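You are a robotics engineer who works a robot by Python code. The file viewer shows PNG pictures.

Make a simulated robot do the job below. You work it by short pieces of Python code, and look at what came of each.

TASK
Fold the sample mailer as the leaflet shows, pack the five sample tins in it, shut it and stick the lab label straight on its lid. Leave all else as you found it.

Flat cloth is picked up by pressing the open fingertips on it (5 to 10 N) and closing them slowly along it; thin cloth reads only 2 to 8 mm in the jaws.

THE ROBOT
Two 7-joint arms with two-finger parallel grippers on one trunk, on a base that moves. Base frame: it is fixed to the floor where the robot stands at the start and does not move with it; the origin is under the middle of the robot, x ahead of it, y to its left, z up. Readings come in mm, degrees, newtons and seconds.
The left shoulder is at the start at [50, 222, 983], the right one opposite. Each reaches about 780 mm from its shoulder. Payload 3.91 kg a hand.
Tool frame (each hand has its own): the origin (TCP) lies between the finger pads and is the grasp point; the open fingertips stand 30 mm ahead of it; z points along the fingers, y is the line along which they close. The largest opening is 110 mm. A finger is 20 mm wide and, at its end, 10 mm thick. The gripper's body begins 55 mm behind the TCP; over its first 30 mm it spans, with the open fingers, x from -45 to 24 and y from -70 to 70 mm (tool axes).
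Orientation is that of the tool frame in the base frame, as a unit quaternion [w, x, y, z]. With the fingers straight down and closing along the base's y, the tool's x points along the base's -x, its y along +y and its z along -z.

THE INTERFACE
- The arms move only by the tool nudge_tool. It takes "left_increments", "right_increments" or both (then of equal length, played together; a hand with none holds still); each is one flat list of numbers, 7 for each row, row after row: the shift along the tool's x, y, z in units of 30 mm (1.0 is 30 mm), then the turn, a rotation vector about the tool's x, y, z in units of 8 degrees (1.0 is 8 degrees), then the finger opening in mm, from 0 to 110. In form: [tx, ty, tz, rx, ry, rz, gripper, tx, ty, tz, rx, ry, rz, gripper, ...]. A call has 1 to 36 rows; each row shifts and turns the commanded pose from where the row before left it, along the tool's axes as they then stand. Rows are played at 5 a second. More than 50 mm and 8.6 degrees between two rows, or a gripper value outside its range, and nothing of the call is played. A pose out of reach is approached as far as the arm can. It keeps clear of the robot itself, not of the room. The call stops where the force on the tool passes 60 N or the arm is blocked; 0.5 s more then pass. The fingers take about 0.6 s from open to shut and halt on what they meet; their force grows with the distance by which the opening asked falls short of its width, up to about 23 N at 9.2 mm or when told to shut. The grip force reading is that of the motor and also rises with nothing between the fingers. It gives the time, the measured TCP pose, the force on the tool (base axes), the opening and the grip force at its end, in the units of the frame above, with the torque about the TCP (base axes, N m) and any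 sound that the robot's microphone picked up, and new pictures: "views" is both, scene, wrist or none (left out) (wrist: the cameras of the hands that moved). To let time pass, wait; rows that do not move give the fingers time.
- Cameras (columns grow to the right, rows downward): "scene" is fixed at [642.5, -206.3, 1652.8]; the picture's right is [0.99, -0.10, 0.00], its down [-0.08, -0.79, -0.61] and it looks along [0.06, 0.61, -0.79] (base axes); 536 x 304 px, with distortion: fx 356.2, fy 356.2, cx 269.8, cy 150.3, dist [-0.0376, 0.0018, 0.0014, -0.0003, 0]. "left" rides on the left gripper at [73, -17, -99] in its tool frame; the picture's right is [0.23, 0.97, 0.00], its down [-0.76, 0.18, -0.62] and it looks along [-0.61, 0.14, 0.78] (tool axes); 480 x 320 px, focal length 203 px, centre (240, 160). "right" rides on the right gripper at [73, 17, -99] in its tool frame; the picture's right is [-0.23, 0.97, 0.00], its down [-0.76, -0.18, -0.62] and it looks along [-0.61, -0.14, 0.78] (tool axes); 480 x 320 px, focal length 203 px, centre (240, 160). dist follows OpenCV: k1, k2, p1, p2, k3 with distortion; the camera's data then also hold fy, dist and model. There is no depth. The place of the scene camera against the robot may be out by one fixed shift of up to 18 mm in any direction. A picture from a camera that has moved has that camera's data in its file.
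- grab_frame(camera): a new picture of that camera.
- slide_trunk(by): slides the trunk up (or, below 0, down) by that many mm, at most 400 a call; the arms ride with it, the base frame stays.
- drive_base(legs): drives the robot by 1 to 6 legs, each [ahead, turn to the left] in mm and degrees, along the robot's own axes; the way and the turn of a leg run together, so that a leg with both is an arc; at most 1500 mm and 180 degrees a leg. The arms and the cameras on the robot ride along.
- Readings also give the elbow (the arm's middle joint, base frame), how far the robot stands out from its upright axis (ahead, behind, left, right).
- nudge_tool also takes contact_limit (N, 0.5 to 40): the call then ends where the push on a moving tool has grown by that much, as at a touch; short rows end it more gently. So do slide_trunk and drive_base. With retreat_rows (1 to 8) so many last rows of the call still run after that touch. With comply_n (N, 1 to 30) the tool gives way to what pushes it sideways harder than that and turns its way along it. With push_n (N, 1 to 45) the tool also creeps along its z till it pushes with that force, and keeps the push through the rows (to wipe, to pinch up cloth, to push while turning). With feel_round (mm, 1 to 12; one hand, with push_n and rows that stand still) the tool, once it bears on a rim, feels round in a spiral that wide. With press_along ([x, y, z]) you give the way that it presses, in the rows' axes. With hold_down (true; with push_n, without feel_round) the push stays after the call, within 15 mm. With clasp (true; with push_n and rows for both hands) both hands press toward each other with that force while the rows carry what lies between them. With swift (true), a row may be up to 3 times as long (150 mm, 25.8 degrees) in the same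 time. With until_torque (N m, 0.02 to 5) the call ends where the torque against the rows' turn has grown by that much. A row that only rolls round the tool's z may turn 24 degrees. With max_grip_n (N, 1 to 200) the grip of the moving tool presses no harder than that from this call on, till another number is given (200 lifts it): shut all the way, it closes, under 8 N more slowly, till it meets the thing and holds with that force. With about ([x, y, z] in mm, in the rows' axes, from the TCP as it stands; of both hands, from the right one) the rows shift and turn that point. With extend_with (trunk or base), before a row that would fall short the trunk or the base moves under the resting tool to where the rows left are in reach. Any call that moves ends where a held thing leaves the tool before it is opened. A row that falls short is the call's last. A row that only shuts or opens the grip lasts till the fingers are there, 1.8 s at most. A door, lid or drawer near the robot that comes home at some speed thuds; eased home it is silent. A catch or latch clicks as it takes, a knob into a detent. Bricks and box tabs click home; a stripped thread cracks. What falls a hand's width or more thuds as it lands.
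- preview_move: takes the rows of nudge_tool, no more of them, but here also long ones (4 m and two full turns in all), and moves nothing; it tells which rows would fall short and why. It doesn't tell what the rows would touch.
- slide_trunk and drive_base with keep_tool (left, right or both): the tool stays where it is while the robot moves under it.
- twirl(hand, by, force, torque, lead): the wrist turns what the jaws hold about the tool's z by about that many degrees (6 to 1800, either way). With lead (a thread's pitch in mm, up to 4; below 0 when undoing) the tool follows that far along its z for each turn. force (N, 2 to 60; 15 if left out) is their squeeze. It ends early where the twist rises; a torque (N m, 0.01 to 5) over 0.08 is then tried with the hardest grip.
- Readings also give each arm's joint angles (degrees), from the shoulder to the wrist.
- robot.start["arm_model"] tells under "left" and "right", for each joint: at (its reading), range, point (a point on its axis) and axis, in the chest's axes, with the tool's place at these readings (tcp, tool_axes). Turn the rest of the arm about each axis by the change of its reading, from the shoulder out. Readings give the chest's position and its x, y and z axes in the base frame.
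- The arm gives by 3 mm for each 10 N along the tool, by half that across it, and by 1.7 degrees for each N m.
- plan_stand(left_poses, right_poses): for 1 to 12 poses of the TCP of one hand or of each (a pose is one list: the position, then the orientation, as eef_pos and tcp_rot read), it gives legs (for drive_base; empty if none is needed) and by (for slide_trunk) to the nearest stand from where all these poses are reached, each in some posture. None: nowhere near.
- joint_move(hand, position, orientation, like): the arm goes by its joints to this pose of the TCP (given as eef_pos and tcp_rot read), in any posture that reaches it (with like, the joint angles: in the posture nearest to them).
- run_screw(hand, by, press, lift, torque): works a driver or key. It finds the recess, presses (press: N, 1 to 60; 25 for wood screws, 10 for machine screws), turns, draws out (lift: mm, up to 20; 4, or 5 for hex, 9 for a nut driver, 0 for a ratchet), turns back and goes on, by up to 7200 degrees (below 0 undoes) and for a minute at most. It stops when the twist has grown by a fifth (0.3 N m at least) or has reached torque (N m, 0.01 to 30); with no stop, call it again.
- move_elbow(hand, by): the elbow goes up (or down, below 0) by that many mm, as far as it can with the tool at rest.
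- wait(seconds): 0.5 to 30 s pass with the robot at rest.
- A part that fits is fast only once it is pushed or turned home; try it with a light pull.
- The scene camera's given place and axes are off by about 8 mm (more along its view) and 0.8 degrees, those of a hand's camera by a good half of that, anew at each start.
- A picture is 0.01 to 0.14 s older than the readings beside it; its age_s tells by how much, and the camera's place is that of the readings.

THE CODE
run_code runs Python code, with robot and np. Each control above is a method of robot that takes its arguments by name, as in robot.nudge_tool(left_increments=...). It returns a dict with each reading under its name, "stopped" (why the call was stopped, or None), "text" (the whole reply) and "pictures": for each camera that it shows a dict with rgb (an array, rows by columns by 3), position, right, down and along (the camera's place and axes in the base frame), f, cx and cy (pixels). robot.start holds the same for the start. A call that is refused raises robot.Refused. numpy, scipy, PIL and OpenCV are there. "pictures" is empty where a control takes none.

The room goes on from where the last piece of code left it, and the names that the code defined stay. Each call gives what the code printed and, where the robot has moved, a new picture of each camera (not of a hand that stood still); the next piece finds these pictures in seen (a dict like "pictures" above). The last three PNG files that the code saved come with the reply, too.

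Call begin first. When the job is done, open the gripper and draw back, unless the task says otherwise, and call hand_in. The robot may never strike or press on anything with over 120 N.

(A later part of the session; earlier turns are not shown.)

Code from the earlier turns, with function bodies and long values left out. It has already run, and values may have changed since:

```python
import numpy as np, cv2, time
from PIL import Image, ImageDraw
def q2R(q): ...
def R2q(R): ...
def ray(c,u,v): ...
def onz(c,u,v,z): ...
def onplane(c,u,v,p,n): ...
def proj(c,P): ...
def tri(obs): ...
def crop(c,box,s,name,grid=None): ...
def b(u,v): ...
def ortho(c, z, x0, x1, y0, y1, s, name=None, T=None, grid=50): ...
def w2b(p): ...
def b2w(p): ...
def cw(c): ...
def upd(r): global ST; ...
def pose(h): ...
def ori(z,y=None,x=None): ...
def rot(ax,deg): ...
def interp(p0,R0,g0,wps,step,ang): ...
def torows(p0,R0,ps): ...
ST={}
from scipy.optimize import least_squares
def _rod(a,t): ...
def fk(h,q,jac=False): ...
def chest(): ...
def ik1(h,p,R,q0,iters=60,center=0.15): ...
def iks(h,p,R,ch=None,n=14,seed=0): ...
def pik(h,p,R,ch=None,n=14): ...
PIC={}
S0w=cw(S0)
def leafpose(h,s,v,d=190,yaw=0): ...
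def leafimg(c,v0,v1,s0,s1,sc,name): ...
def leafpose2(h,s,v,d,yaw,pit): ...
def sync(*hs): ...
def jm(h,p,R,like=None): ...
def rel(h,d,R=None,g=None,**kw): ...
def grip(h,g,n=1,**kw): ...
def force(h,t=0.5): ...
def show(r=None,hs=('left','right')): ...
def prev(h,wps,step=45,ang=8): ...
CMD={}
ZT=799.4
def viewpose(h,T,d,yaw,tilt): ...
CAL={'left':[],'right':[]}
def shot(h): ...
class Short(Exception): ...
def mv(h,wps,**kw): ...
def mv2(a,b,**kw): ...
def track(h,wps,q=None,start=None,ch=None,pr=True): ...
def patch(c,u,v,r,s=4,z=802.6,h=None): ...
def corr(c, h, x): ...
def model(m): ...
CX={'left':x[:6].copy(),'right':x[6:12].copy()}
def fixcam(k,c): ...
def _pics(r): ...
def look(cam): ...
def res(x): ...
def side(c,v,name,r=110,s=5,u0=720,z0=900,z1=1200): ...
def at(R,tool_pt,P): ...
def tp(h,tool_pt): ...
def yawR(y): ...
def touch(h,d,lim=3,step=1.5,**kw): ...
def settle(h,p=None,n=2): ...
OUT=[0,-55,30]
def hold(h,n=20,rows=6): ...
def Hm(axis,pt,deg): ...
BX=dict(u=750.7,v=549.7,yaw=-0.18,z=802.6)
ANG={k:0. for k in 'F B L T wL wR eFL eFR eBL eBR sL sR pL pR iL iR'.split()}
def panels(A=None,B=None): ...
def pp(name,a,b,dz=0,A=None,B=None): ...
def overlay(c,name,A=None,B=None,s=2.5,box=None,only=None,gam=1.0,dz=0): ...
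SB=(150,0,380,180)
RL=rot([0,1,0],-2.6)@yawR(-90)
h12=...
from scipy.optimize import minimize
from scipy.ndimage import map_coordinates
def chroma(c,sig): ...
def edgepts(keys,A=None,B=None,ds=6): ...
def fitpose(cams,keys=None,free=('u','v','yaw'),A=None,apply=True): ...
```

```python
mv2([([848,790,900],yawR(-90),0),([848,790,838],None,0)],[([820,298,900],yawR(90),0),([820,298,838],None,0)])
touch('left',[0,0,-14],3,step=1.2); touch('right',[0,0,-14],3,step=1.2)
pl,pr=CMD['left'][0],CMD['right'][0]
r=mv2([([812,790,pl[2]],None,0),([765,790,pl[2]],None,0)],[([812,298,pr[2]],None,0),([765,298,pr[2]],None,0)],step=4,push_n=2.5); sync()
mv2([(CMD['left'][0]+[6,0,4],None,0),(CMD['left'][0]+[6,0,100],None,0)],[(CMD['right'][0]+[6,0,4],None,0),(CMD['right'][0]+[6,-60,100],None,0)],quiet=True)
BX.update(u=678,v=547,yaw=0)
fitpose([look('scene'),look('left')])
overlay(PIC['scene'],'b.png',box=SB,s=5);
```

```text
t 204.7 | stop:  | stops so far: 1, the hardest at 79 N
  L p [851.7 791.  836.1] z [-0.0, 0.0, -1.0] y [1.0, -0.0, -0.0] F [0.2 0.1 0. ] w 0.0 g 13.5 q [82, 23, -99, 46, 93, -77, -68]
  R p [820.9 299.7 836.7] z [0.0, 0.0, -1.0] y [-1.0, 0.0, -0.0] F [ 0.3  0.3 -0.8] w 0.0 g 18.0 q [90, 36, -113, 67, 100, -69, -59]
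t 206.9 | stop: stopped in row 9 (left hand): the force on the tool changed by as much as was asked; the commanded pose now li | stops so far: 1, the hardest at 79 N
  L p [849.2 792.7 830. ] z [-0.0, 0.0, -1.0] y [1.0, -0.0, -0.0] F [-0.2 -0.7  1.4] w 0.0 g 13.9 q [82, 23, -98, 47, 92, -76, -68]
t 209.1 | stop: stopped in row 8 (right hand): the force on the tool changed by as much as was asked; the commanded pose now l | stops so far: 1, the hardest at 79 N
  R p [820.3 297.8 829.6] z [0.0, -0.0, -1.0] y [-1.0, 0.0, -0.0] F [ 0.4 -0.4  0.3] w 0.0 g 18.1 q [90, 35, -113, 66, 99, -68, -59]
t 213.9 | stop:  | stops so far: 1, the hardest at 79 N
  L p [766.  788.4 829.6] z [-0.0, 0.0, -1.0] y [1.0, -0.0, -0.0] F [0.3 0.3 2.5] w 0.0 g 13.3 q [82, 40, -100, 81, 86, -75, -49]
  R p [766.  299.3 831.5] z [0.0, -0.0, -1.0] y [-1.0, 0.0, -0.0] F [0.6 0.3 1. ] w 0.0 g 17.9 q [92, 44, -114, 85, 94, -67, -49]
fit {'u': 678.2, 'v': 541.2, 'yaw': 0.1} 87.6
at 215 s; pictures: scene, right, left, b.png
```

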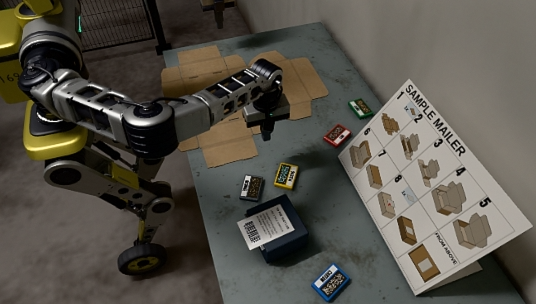

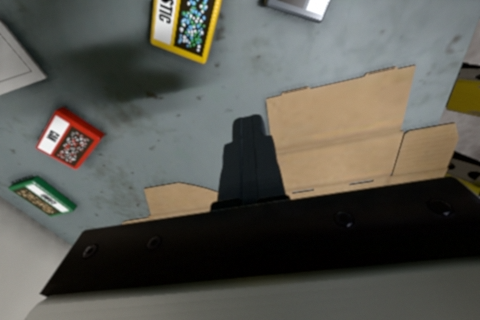

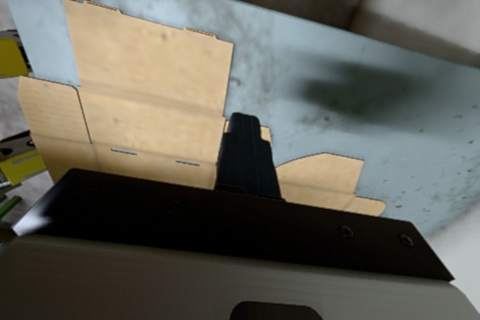

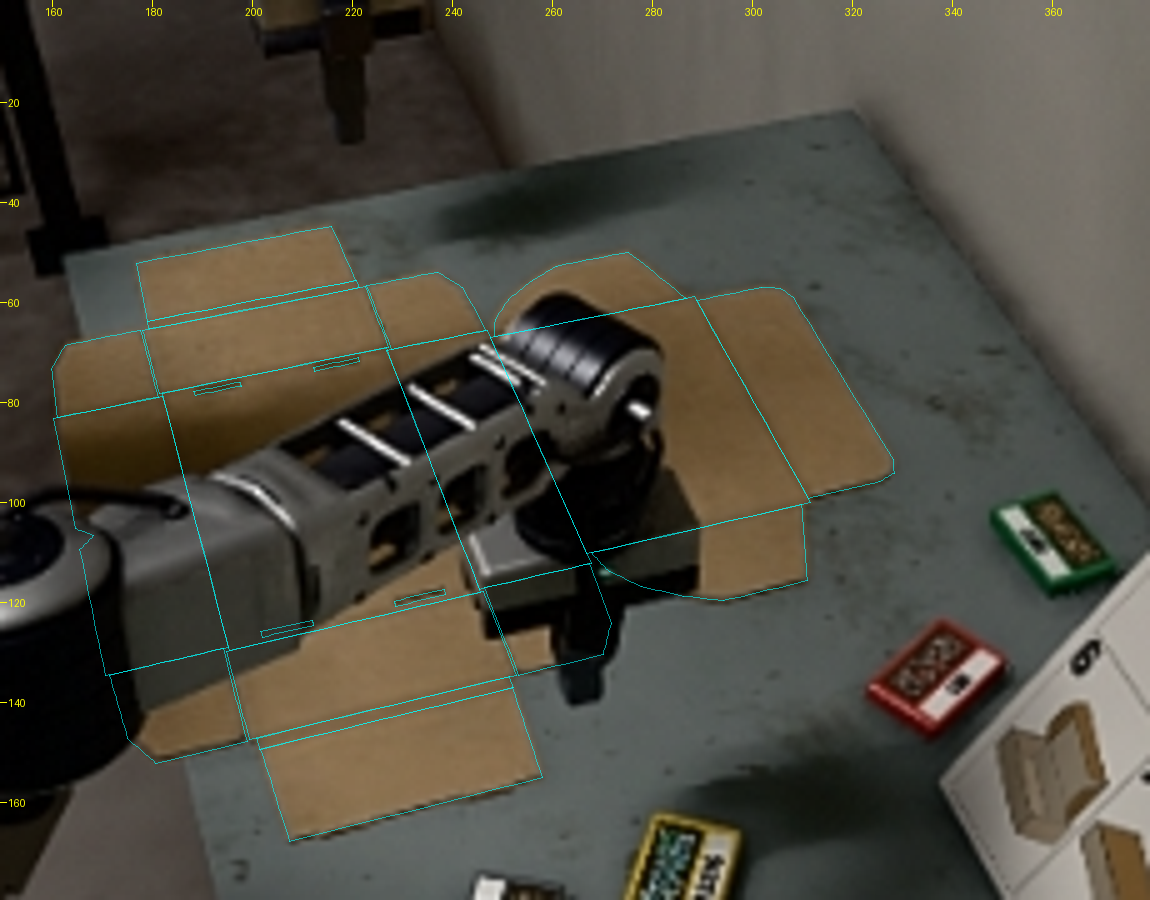

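```python
def drive(legs,**kw):
    r=upd(robot.drive_base(legs=legs,**kw)); _pics(r); sync(); show(r); print(' chest',chest()[0],'hd',round(ST['robot x, y, heading'][2]-12.4,1)); return r
def pitchR(p,yaw=0,up=1):
    # fingers pointing along the heading yaw, p degrees below level; camera on top if up=1
    z=rot([0,0,1],yaw)@[np.cos(np.radians(p)),0,-np.sin(np.radians(p))] if yaw else np.array([np.cos(np.radians(p)),0,-np.sin(np.radians(p))])
    yv=np.array([np.sin(np.radians(yaw)),-np.cos(np.radians(yaw)),0])*up
    return ori(z,y=yv)
drive([[-85,-1.5]])
TIPU=[10,0,30]
R45=pitchR(45)
print(R45)
o=pik('left',at(R45,TIPU,[520,630,880]),R45)
track('left',[(at(R45,TIPU,[520,630,900]),R45,0),(at(R45,TIPU,[495,630,775]),R45,0),(at(R45,TIPU,[536,630,775]),R45,0),(at(R45,TIPU,[596,630,865]),R45,0),(at(pitchR(75),TIPU,[645,630,845]),pitchR(75),0)]);
```

```text
t 216.8 | stop:  | stops so far: 1, the hardest at 79 N
  L p [692.8 775.4 928. ] z [-0.0, 0.0, -1.0] y [1.0, -0.03, -0.0] F [ 0.  -0.4 -0.1] w 0.0 g 14.0 q [91, 41, -94, 84, 91, -86, -49]
  R p [681.  227.4 928.9] z [0.0, 0.0, -1.0] y [-1.0, 0.03, -0.0] F [-0.1 -0.6 -0.4] w 0.0 g 18.5 q [101, 53, -110, 85, 98, -80, -58]
 chest [ 180.8  548.9 1136.4] hd 0.3
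[[ 0.7  0.   0.7]
 [ 0.  -1.   0. ]
 [ 0.7  0.  -0.7]]
left no ik
left track: max err 26.5 worst (1, [98, 24, -118, 143, 42, -95, -44]) end [87, 29, -102, 106, 68, -75, -99]
at 217 s; pictures: scene, right, left
```

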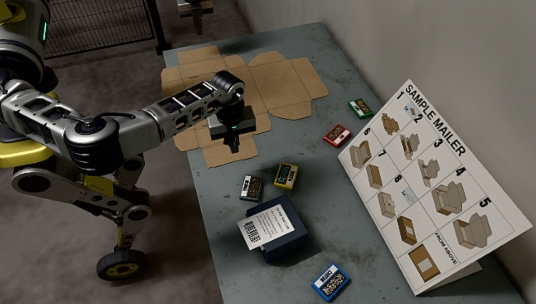

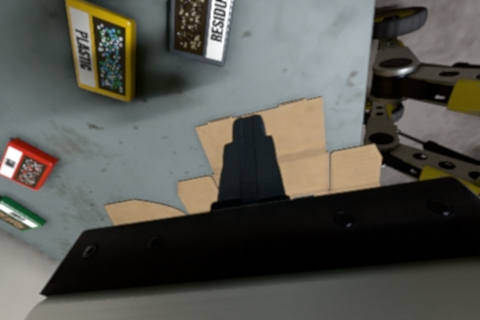

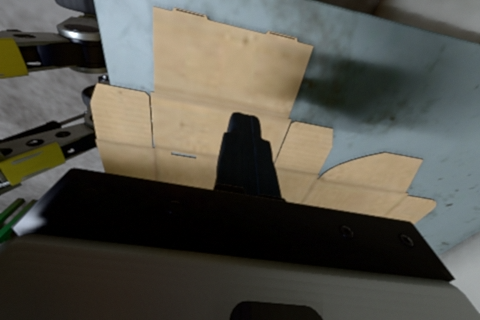

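```python
def tipat(pit,P,yaw=0,g=0,tool=TIPU,up=1):
    R=pitchR(pit,yaw,up); return (at(R,tool,P),R,g)
w=[tipat(85,[560,625,880]),tipat(70,[505,625,830]),tipat(55,[500,625,772]),tipat(45,[536,625,773])]
track('left',w+[tipat(45,[596,625,865]),tipat(75,[645,625,845])]); print(prev('left',w))
track('right',[([715,480,900],yawR(90),50),([715,480,832],yawR(90),50)]);
```

```text
left track: max err 0.0 worst (9, [87, 27, -113, 135, 52, -83, -65]) end [86, 28, -101, 106, 68, -76, -99]
every row is in reach
right track: max err 0.0 worst (35, [92, 15, -102, 67, 96, -80, -38]) end [84, 13, -104, 63, 92, -74, -39]
at 217 s; pictures: scene
```

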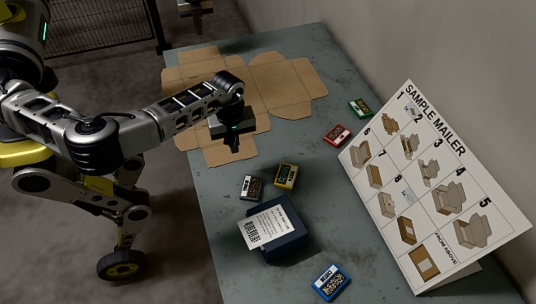

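```python
mv('left',w[:3],quiet=True)
mv('right',[([695,480,900],yawR(90),50),([695,480,842],None,50)],quiet=True)
touch('right',[0,0,-16],4,step=1.2); hold('right',18)
mv('left',w[3:],step=10)
f0=force('left',1.0); print('zero',f0)
UC=678.2-81.5
def arcF(th,r=62):
    t=np.radians(th); return [UC-r*np.cos(t)-1.6*np.sin(t),625,801+r*np.sin(t)-1.6*np.cos(t)]
for th in (-15,-8,0,10,20,35):
    mv('left',[tipat(45,arcF(th))],step=5,quiet=True); print(th,tp('left',TIPU),force('left',0.8),b2w(ST['right_ft_force']))
overlay(look('right'),'a.png',A={'F':35}); overlay(look('scene'),'b.png',box=SB,s=5,A={'F':35});
```

```text
t 226.7 | stop: stopped in row 13 (right hand): the force on the tool changed by as much as was asked; the commanded pose now  | stops so far: 1, the hardest at 79 N
  R p [693.6 478.9 832.8] z [-0.0, -0.01, -1.0] y [-1.0, 0.0, 0.0] F [-0.2 -1.6  0.3] w 49.5 g 0.0 q [87, 15, -108, 71, 93, -72, -34]
t 228.1 | stop:  | stops so far: 1, the hardest at 79 N
  R p [693.7 478.9 832.7] z [-0.0, -0.0, -1.0] y [-1.0, 0.0, 0.0] F [-3.4 -2.7 17.1] w 49.7 g 0.1 q [86, 15, -107, 70, 93, -72, -35]
t 229.9 | stop:  | stops so far: 1, the hardest at 79 N
  L p [505.4 624.5 785.1] z [0.71, 0.0, -0.7] y [-0.0, -1.0, -0.0] F [ 0.   0.1 -0.5] w 0.0 g 13.4 q [72, 19, -128, 127, 10, -95, -53]
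zero [ 0.5 -0.8  0.3]
-15 [535.5 622.3 782.4] [-0.   0.4 -0.1] [-2.1 -4.  16.5]
-8 [533.9 623.2 791.9] [ 0.5 -0.  -0.9] [-3.6 -3.1 16.8]
0 [532.1 623.  797. ] [-1.7 -0.6 -1.6] [-3.2 -2.7 16.3]
10 [534.3 622.8 808.2] [-1.2  1.8 -2.4] [-2.5 -1.9 18.9]
20 [535.4 625.3 818.9] [-2.4  0.5 -3.9] [-1.6 -1.1 19. ]
35 [542.3 624.5 833.2] [-3.3  0.6 -2.7] [-1.1 -1.1 18.4]
at 241 s; pictures: scene, right, left, a.png, b.png
```

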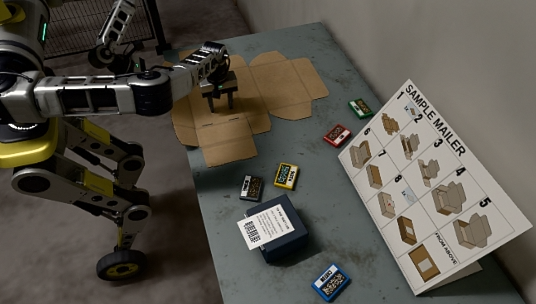

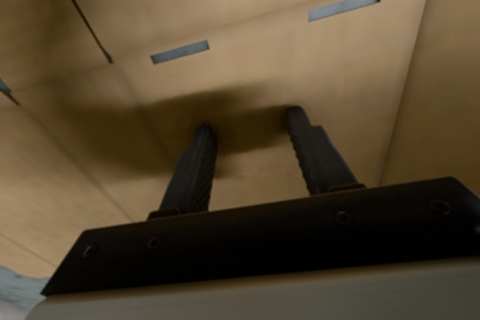

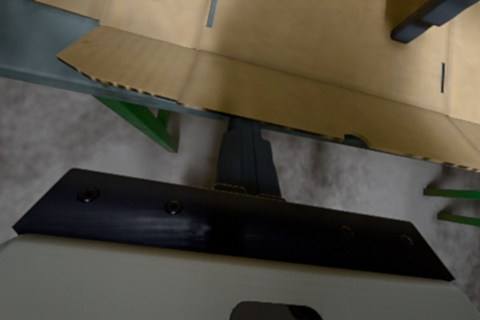

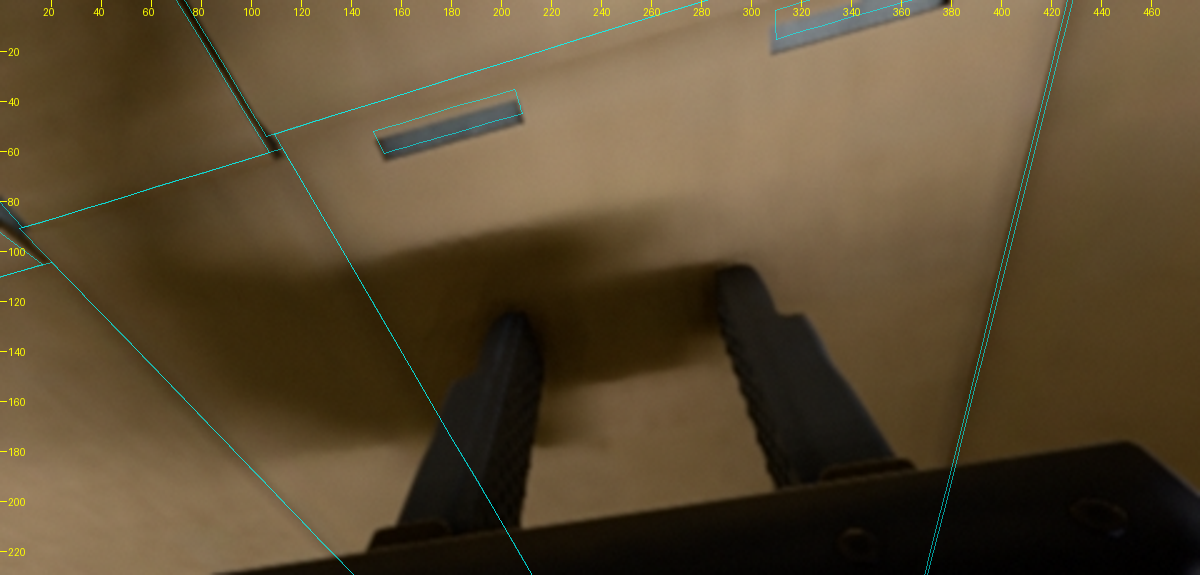

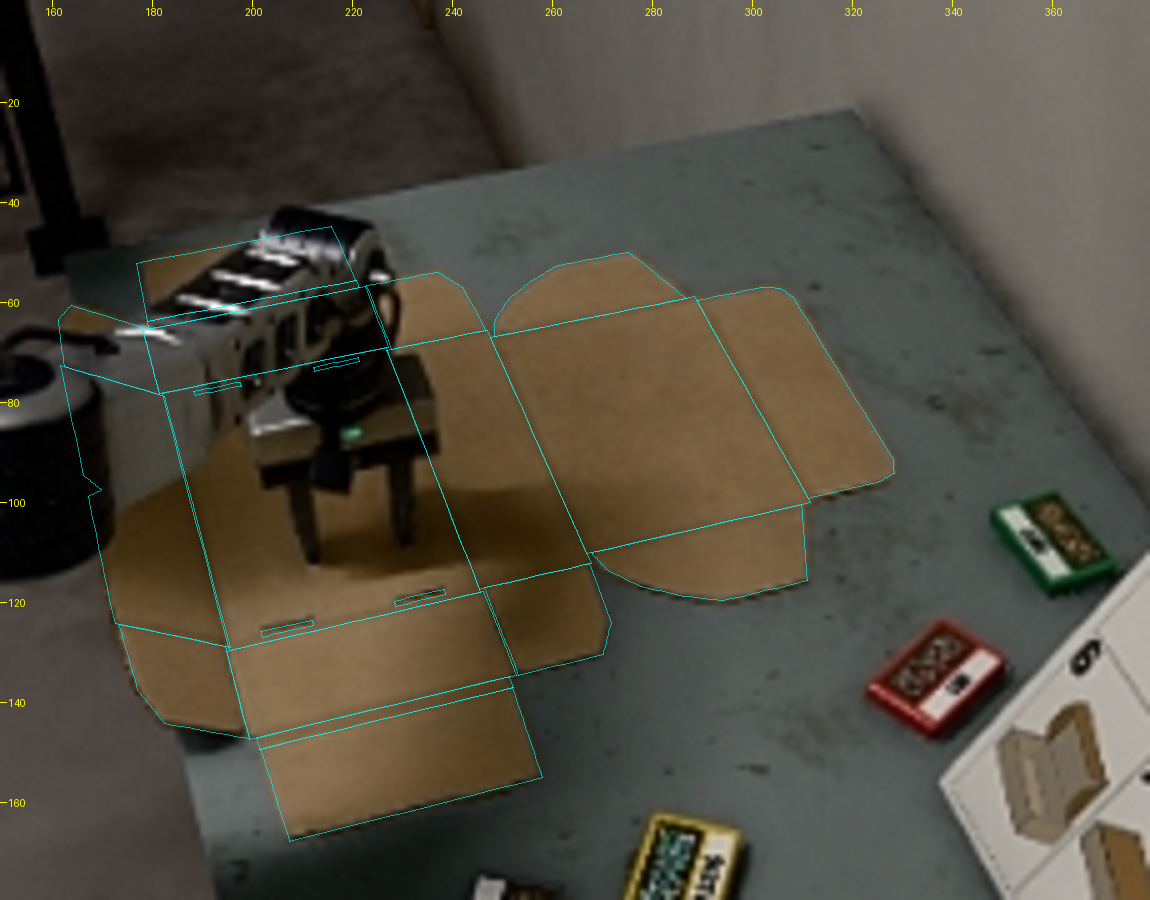

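```python
for th in (50,70,90):
    mv('left',[tipat(45,arcF(t)) for t in (th-10,th)],step=5,quiet=True); print(th,tp('left',TIPU),force('left',0.8),b2w(ST['right_ft_force']))
for th in (80,70,60,50,35):
    mv('left',[tipat(45,arcF(th))],step=5,quiet=True); print(th,tp('left',TIPU),force('left',0.8),b2w(ST['right_ft_force']))
ANG['F']=55
fitpose([look('scene'),look('left')],keys=['F','eFR','eFL'],free=('F',))
overlay(PIC['left'],'a.png'); overlay(PIC['scene'],'b.png',box=SB,s=5);
```

```text
50 [552.6 624.3 846.1] [-1.3 -1.1 -2.6] [-0.8 -0.8 18.8]
70 [569.5 622.3 855.7] [-4.6  0.1 -1.4] [-0.5 -0.8 18.2]
90 [590.9 622.9 863. ] [-2.8  0.4 -0.5] [-0.4 -0.7 17. ]
80 [582.1 623.6 861.2] [-1.9 -0.9  0.4] [ 0.6  0.3 17.9]
70 [571.8 624.4 858.3] [-1.4 -0.1 -1.2] [ 0.  -1.2 18.1]
60 [563.1 625.6 852.3] [-0.3 -0.8  0. ] [ 0.5 -0.4 17.7]
50 [553.3 624.7 846.6] [-1.4  0.2  0. ] [-0.6 -0.6 17.7]
35 [543.5 624.  833.9] [ 0.   0.1 -0.4] [-0.5  0.  18. ]
fit {'F': 53.5} 13.1
at 257 s; pictures: scene, a.png, b.png
```

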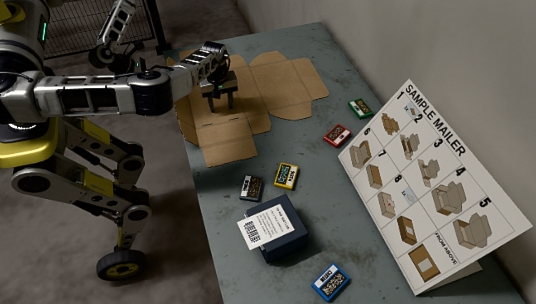

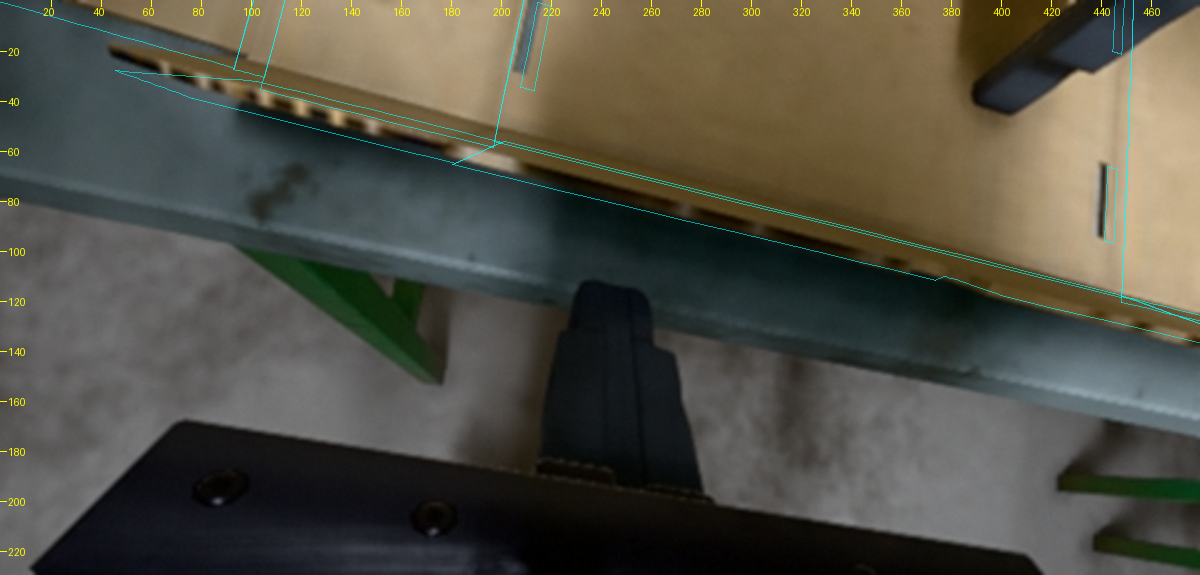

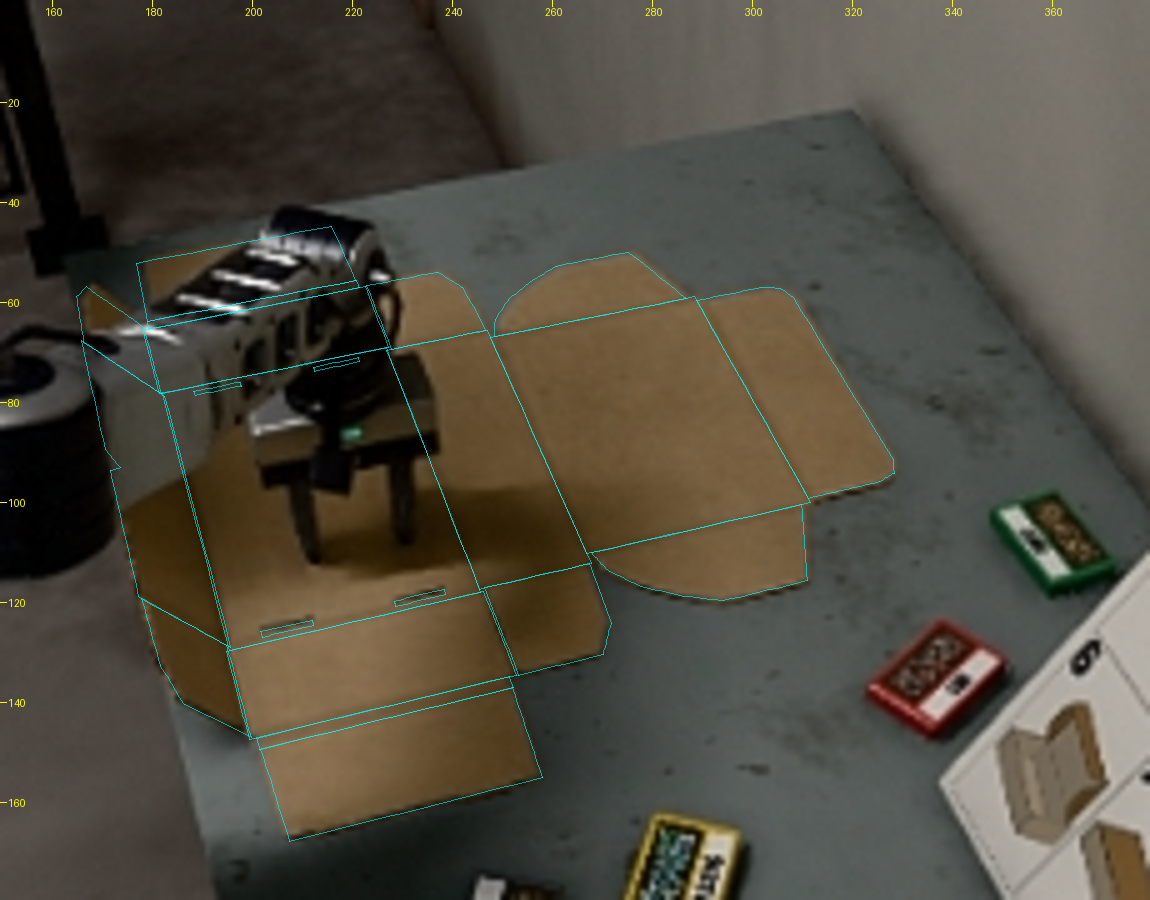

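```python
UC=679-81.5
mv('left',[tipat(45,arcF(60)),tipat(45,arcF(80)),tipat(50,arcF(95)),tipat(58,arcF(110))],step=6,quiet=True); print(tp('left',TIPU),force('left',0.6),b2w(ST['right_ft_force']))
mv('left',[tipat(62,arcF(118)),tipat(65,arcF(126))],step=4,quiet=True); print(tp('left',TIPU),force('left',1.0),b2w(ST['right_ft_force']))
P=tp('left',TIPU); print('angle',180-np.degrees(np.arctan2(P[2]-801,P[0]-UC))+1.5)
ANG['F']=122; fitpose([look('scene')],keys=['F','eFR','eFL'],free=('F',))
overlay(look('left'),'c.png')
mv('left',[tipat(62,arcF(105)),tipat(60,arcF(85)),tipat(60,arcF(70)),tipat(65,[560,640,880])],step=8,quiet=True)
ANG['F']=90; fitpose([look('scene')],keys=['F','eFR','eFL'],free=('F',))
overlay(look('left'),'a.png'); overlay(PIC['scene'],'b.png',box=SB,s=5);
```

```text
[614.9 623.8 860.8] [-4.6 -0.1 -0.9] [ 0.4 -0.2 18.4]
[631.9 622.5 854.1] [-1.7 -0.2  5.3] [ 0.7  0.3 18.4]
angle 124.53220791149293
fit {'F': 126.9} 1.4
fit {'F': 81.3} 3.1
at 267 s; pictures: scene, left, c.png, a.png, b.png
```

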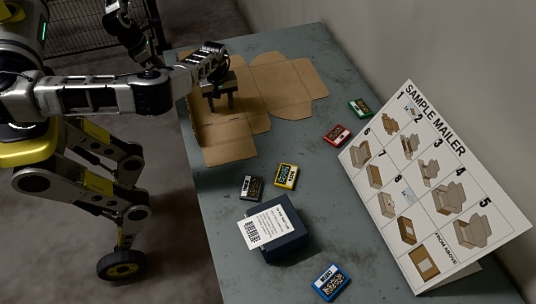

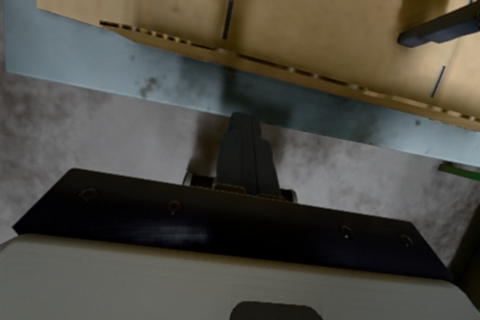

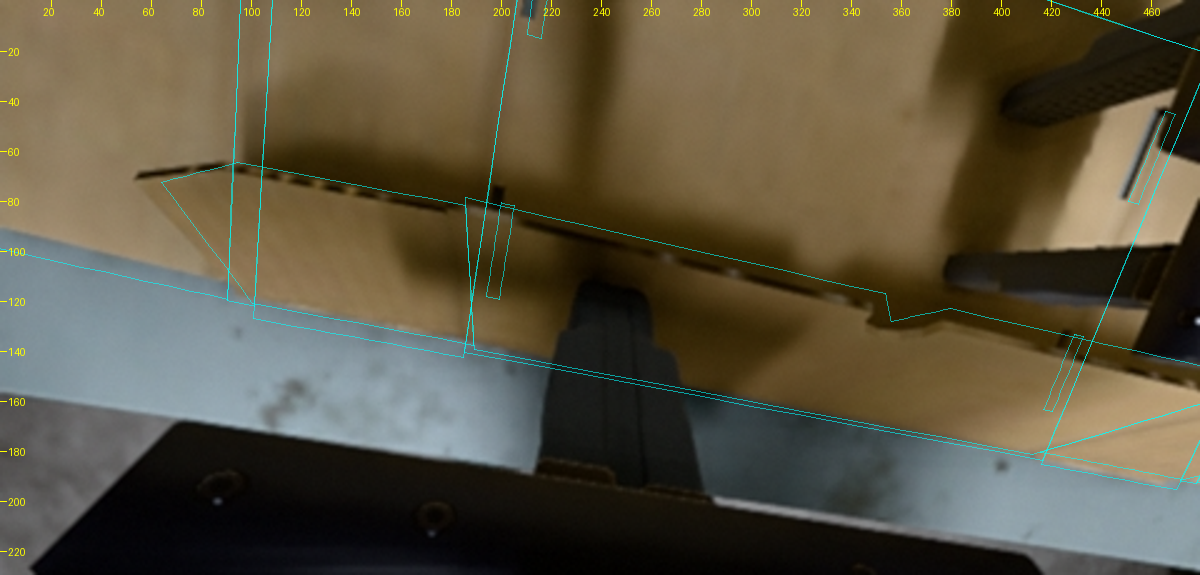

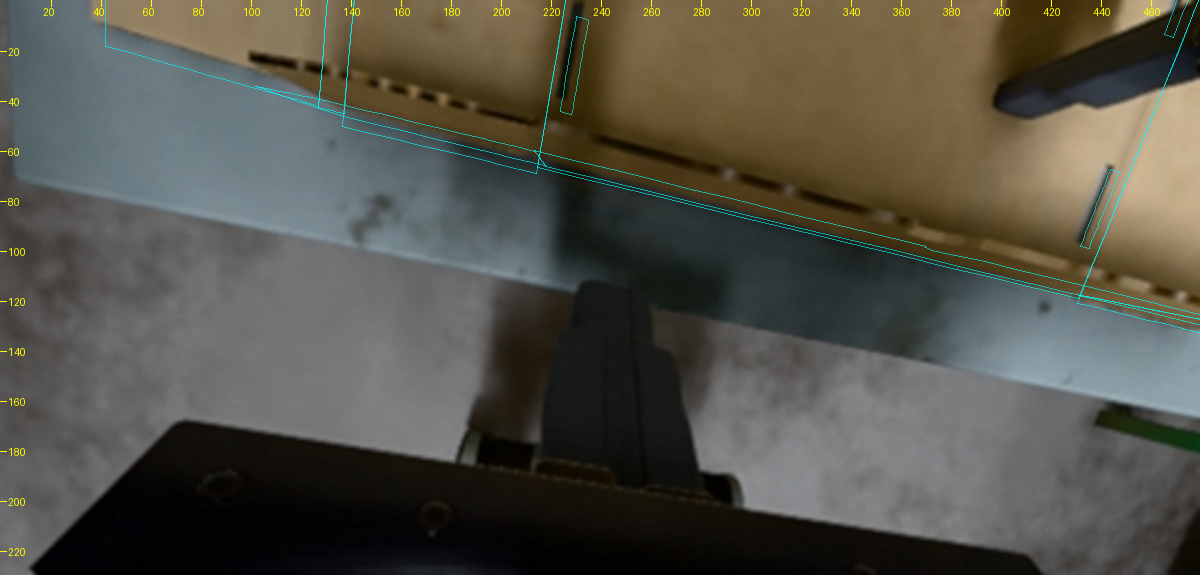

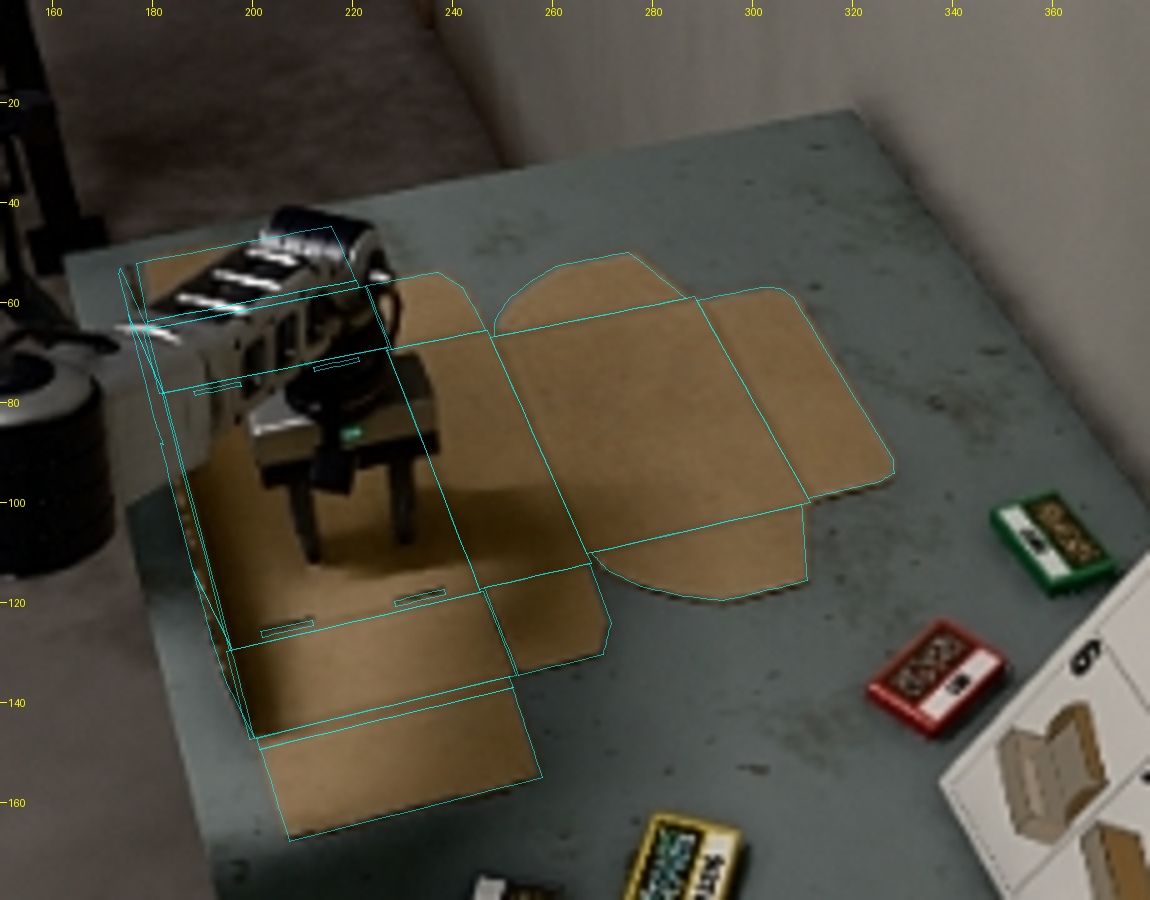

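```python
h13=r'''
def fitedges(obs,free,apply=True,prior=30):
    """obs: (cam,u,v,panel,(a0,b0),(a1,b1) or None[,dz]) - pixel lies on that line of the panel / at that point"""
    x0=np.array([BX[f] if f in BX else ANG[f] for f in free],float)
    def res(x):
        P=panels({f:v for f,v in zip(free,x) if f in ANG},{f:v for f,v in zip(free,x) if f in BX}); out=[]
        for o in obs:
            c,u,v,k,p,q=o[:6]; dz=o[6] if len(o)>6 else -1.6; T=P[k][0]
            p=T[:3,:3]@[p[0],p[1],dz]+T[:3,3]; oo,d=ray(c,u,v)
            if q is None:
                e=(p-oo)-d*((p-oo)@d); out+=list(e)
            else:
                q=T[:3,:3]@[q[0],q[1],dz]+T[:3,3]; n=np.cross(q-p,d); out.append((p-oo)@n/np.linalg.norm(n))
        return np.r_[out,(x-x0)/prior]
    s_=least_squares(res,x0); d={f:round(float(v),1) for f,v in zip(free,s_.x)}
    print('fit',d,'res',np.round(res(s_.x)[:-len(free)],1))
    if apply:
        for f,v in d.items(): (BX if f in BX else ANG)[f]=v
    return d
'''
exec(h13); open('h.py','a').write(h13)
FLAT=['L','T','wL','wR','eBL','eBR','iL','iR']
fitpose([PIC['scene'],PIC['left']],keys=FLAT)
c=PIC['left']
fitedges([(c,650/2.5,143/2.5,'F',(-158.5,-100),(-158.5,100)),(c,820/2.5,187/2.5,'F',(-158.5,-100),(-158.5,100)),(c,1150/2.5,280/2.5,'F',(-158.5,-100),(-158.5,100))],['F'])
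overlay(c,'a.png');
```

```text
fit {'u': 681.3, 'v': 540.2, 'yaw': -0.7} 60.3
fit {'F': 85.4} res [-0.1  0.4 -0.3]
at 267 s; pictures: a.png
```

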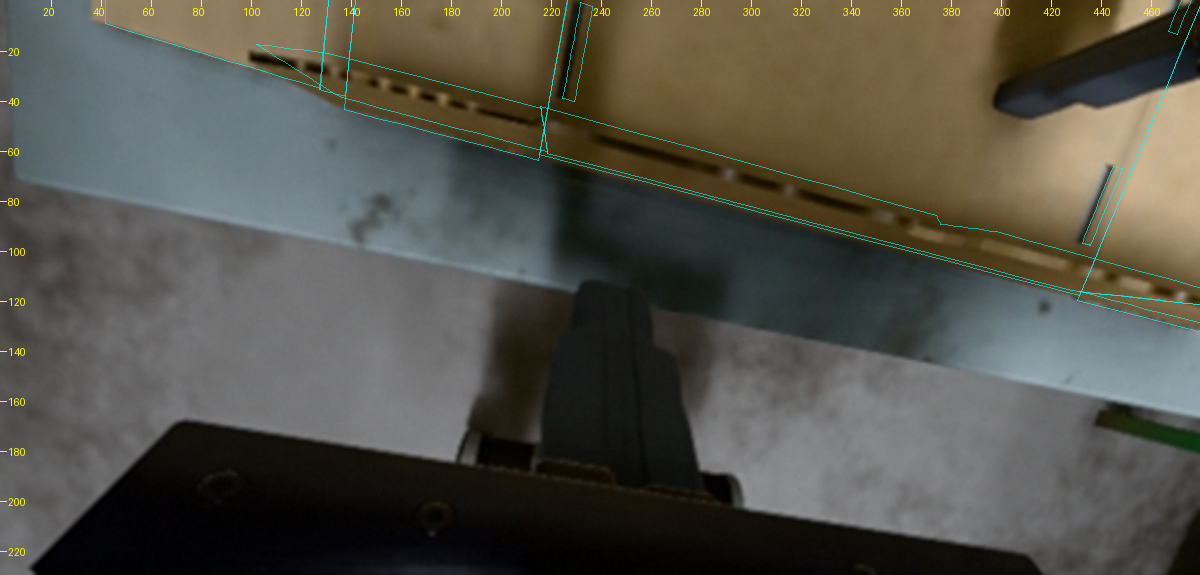

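```python
UC=600.8
mv('left',[tipat(60,arcF(75)),tipat(60,arcF(95)),tipat(62,arcF(112)),tipat(65,arcF(122)),tipat(67,arcF(130))],step=5,quiet=True); print(tp('left',TIPU),force('left',1.0),b2w(ST['right_ft_force']))
P=tp('left',TIPU); print('angle',180-np.degrees(np.arctan2(P[2]-801,P[0]-UC))+1.5)
mv('left',[tipat(62,arcF(110)),tipat(60,arcF(90)),tipat(60,arcF(72)),tipat(65,[565,640,890])],step=8,quiet=True)
robot.wait(seconds=3)
fitpose([look('scene'),look('left')],keys=FLAT)
ANG['F']=90
overlay(PIC['left'],'a.png');
```

```text
[636.5 625.2 848.5] [-3.   0.3  4.1] [ 0.9 -0.3 18.1]
angle 128.5476218074607
fit {'u': 680.6, 'v': 539.5, 'yaw': -0.5} 59.5
at 278 s; pictures: scene, left, a.png
```

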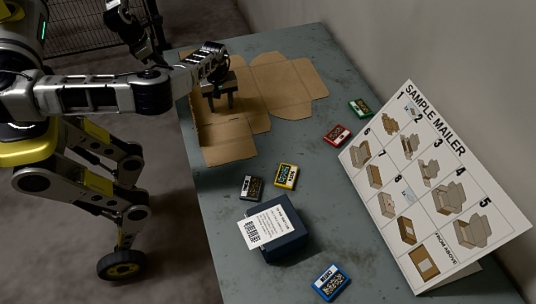

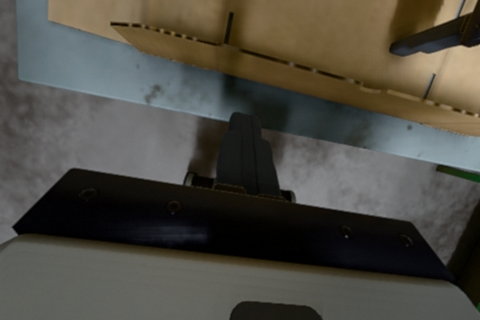

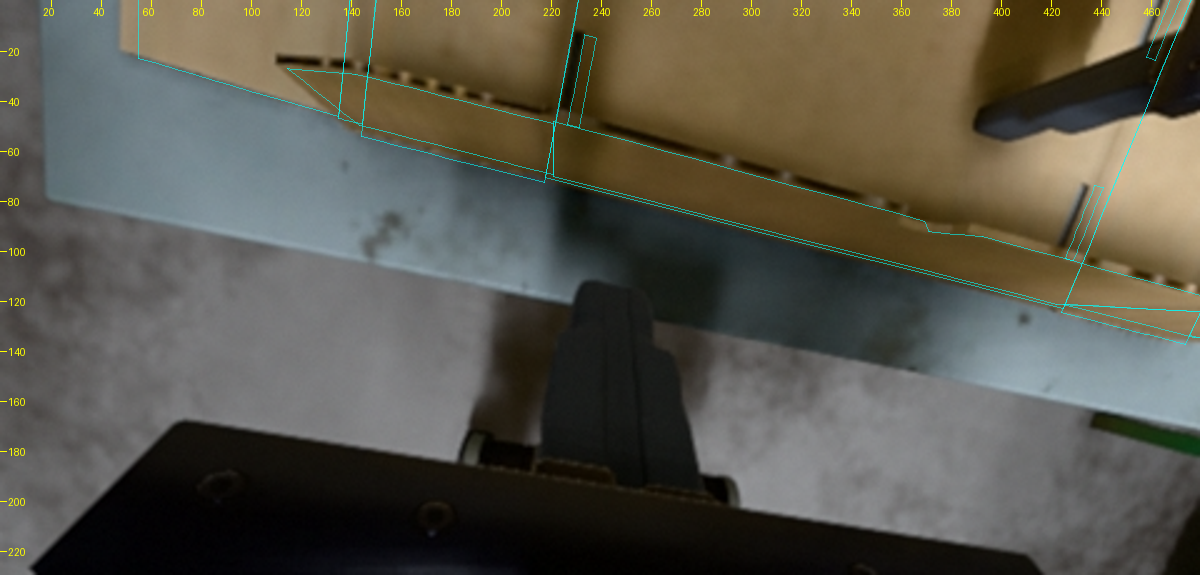

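```python
a=ortho(corr(CAL['left'][4],'left',CX['left']),ZT,530,640,660,880,4,grid=20)
b_=ortho(PIC['left'],ZT,530,640,660,880,4,grid=20)
c_=ortho(corr(CAL['left'][5],'left',CX['left']),ZT,530,640,660,880,4,grid=20)
d_=ortho(corr(S0w,'scene',CX['scene']),ZT,530,640,660,880,4,grid=20)
M=Image.new('RGB',(880,440*3));M.paste(a,(0,0));M.paste(b_,(0,440));M.paste(d_,(0,880));M.save('a.png')
fitpose([PIC['scene']],keys=FLAT,apply=False);fitpose([look('right')],keys=FLAT,apply=False)
overlay(PIC['right'],'b.png');
```

```text
fit {'u': 679.4, 'v': 539.4, 'yaw': -0.3} 56.2
fit {'u': 695.1, 'v': 547.0, 'yaw': 8.5} 3.8
at 278 s; pictures: a.png, b.png
```

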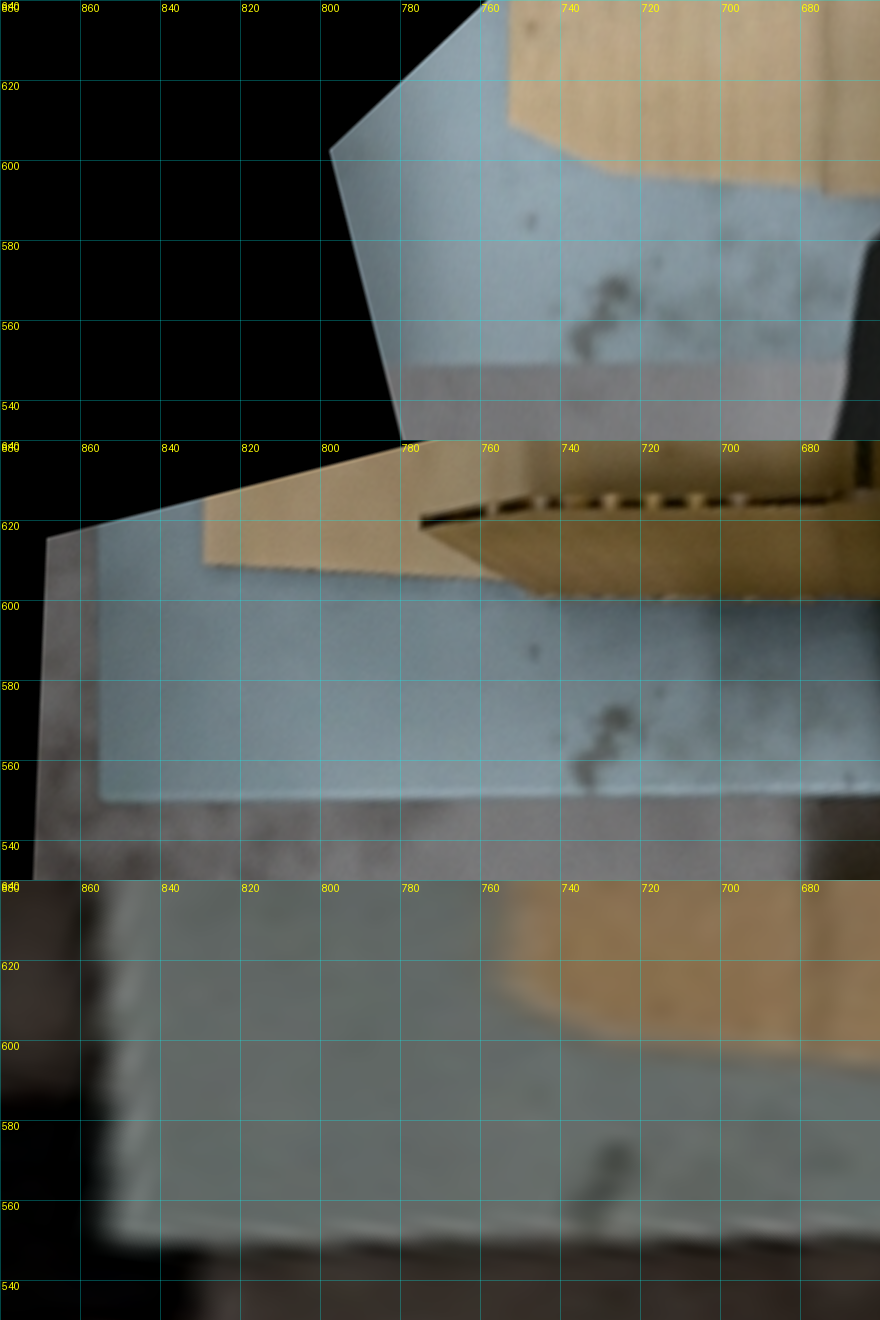

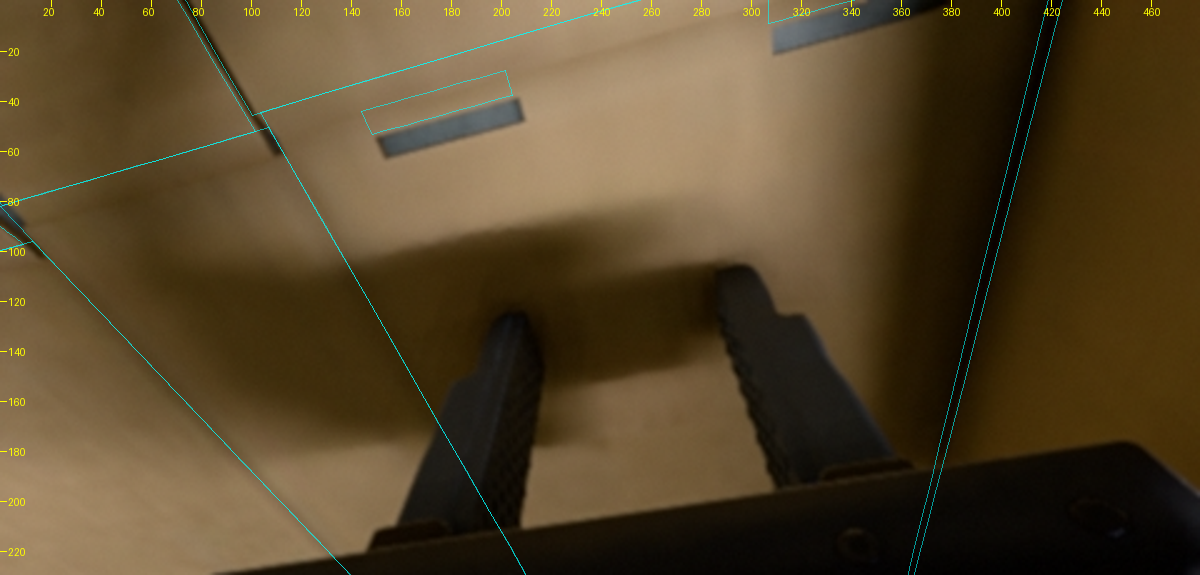

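```python
h14=r'''
def chroma(c,sig):
    a=cv2.GaussianBlur(c['rgb'].astype(np.float32),(0,0),sig)
    g=np.log((a[...,0]+6)/(a[...,2]+6)); sel=(g>0.3)&(a[...,0]>60)
    top=np.percentile(g[sel],35) if sel.sum()>100 else 0.5
    return np.clip(g,-0.05,top)*0.55/top
'''
exec(h14); open('h.py','a').write(h14)
sync('right'); rel('right',[0,0,110],quiet=True)
mv('left',[([700,740,960],pitchR(80,-50),0)],quiet=True)
drive([[60,0]])
fitpose([look('scene')],keys=FLAT,apply=False);fitpose([look('left')],keys=FLAT,apply=False);fitpose([look('right')],keys=FLAT,apply=False)
BX.update(u=680.5,v=544.5,yaw=-0.4); ANG['F']=92
overlay(PIC['left'],'a.png');overlay(PIC['right'],'b.png');
```

```text
t 281.9 | stop:  | left hand out of reach, approached as far as the arm can: row 8 (row 8: joint 7 at its end (1 is at the shoulder); short by 23.0 mm and 6.0 degrees) / stops so far: 1, the hardest at 79 N
  L p [680.5 729.  956. ] z [0.16, -0.14, -0.98] y [-0.69, -0.72, -0.01] F [-0.   0.7 -0.1] w 0.0 g 13.6 q [99, 44, -103, 96, 94, -71, -172]
Traceback (most recent call last):
  File "code51", line 11, in <module>
    mv('left',[([700,740,960],pitchR(80,-50),0)],quiet=True)
    ~~^^^^^^^^^^^^^^^^^^^^^^^^^^^^^^^^^^^^^^^^^^^^^^^^^^^^^^
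Short: left
at 282 s; pictures: scene, right, left
```

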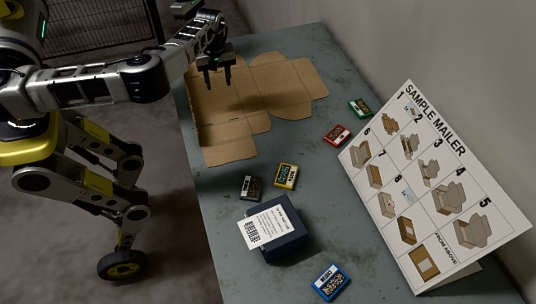

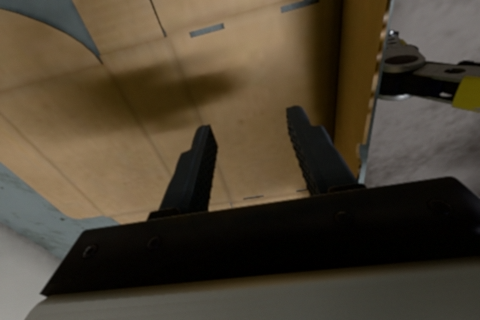

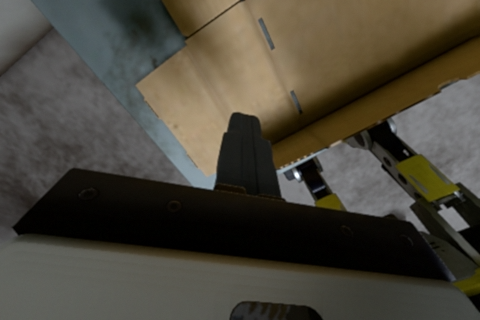

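```python
sync('left'); p,R=CMD['left']
mv('left',[(p,rot([0,0,1],30)@R,None),([680,780,1000],pitchR(80,0),0)],quiet=True)
drive([[120,0]])
fitpose([look('scene')],keys=FLAT,apply=False);fitpose([look('left')],keys=FLAT,apply=False);fitpose([look('right')],keys=FLAT,apply=False)
BX.update(u=680.5,v=544.5,yaw=-0.4); ANG['F']=92
def s1(th,yaw,b_=138,r=172,pit=18):
    t=np.radians(th); return tipat(pit,[762+r*np.cos(t),544.5+b_,801+r*np.sin(t)],yaw)
st=s1(10,-65,b_=215)
o=pik('left',st[0],st[1])
for q,_,_ in o[:3]: track('left',[s1(10,-65),s1(30,-75),s1(50,-85),s1(80,-90),s1(112,-90)],q=q,start=st[:2])
```

```text
t 285.4 | stop:  | stops so far: 1, the hardest at 79 N
  L p [803.7 779.9 994.9] z [0.18, 0.0, -0.98] y [-0.0, -1.0, -0.0] F [ 0.  -0.3  0.3] w 0.0 g 13.8 q [105, 47, -103, 96, 92, -80, -132]
  R p [817.  483.3 933.6] z [-0.0, -0.01, -1.0] y [-1.0, -0.0, 0.0] F [-0.2  0.1  0.7] w 49.7 g 0.0 q [95, 18, -102, 75, 97, -82, -34]
 chest [ 300.9  548.5 1143.2] hd 0.4
fit {'u': 681.9, 'v': 540.0, 'yaw': -0.9} 43.5
fit {'u': 679.4, 'v': 545.0, 'yaw': -1.1} 45.3
fit {'u': 679.4, 'v': 542.6, 'yaw': -0.4} 30.9
l [  52   22  -18   22  -76   75 -102] margin 20 elbow [580. 876. 985.]
l [  56   27  -53   22  -42   69 -106] margin 20 elbow [ 582.  892. 1000.]
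l [  63   29  -89   22   -7   67 -112] margin 20 elbow [ 589.  898. 1019.]
l [ 63   7  92  22  -8 -89  65] margin 20 elbow [ 611.  827. 1010.]
left track: max err 0.0 worst (32, [50, 27, -29, 54, -70, 83, -83]) end [22, 54, -24, 105, -56, 69, -71]
left track: max err 0.0 worst (32, [53, 28, -54, 34, -43, 61, -101]) end [44, 67, -57, 105, -37, 56, -85]
left track: max err 0.0 worst (32, [62, 31, -89, 34, -7, 57, -111]) end [71, 70, -91, 105, -22, 51, -96]
at 285 s; pictures: scene, right, left
```

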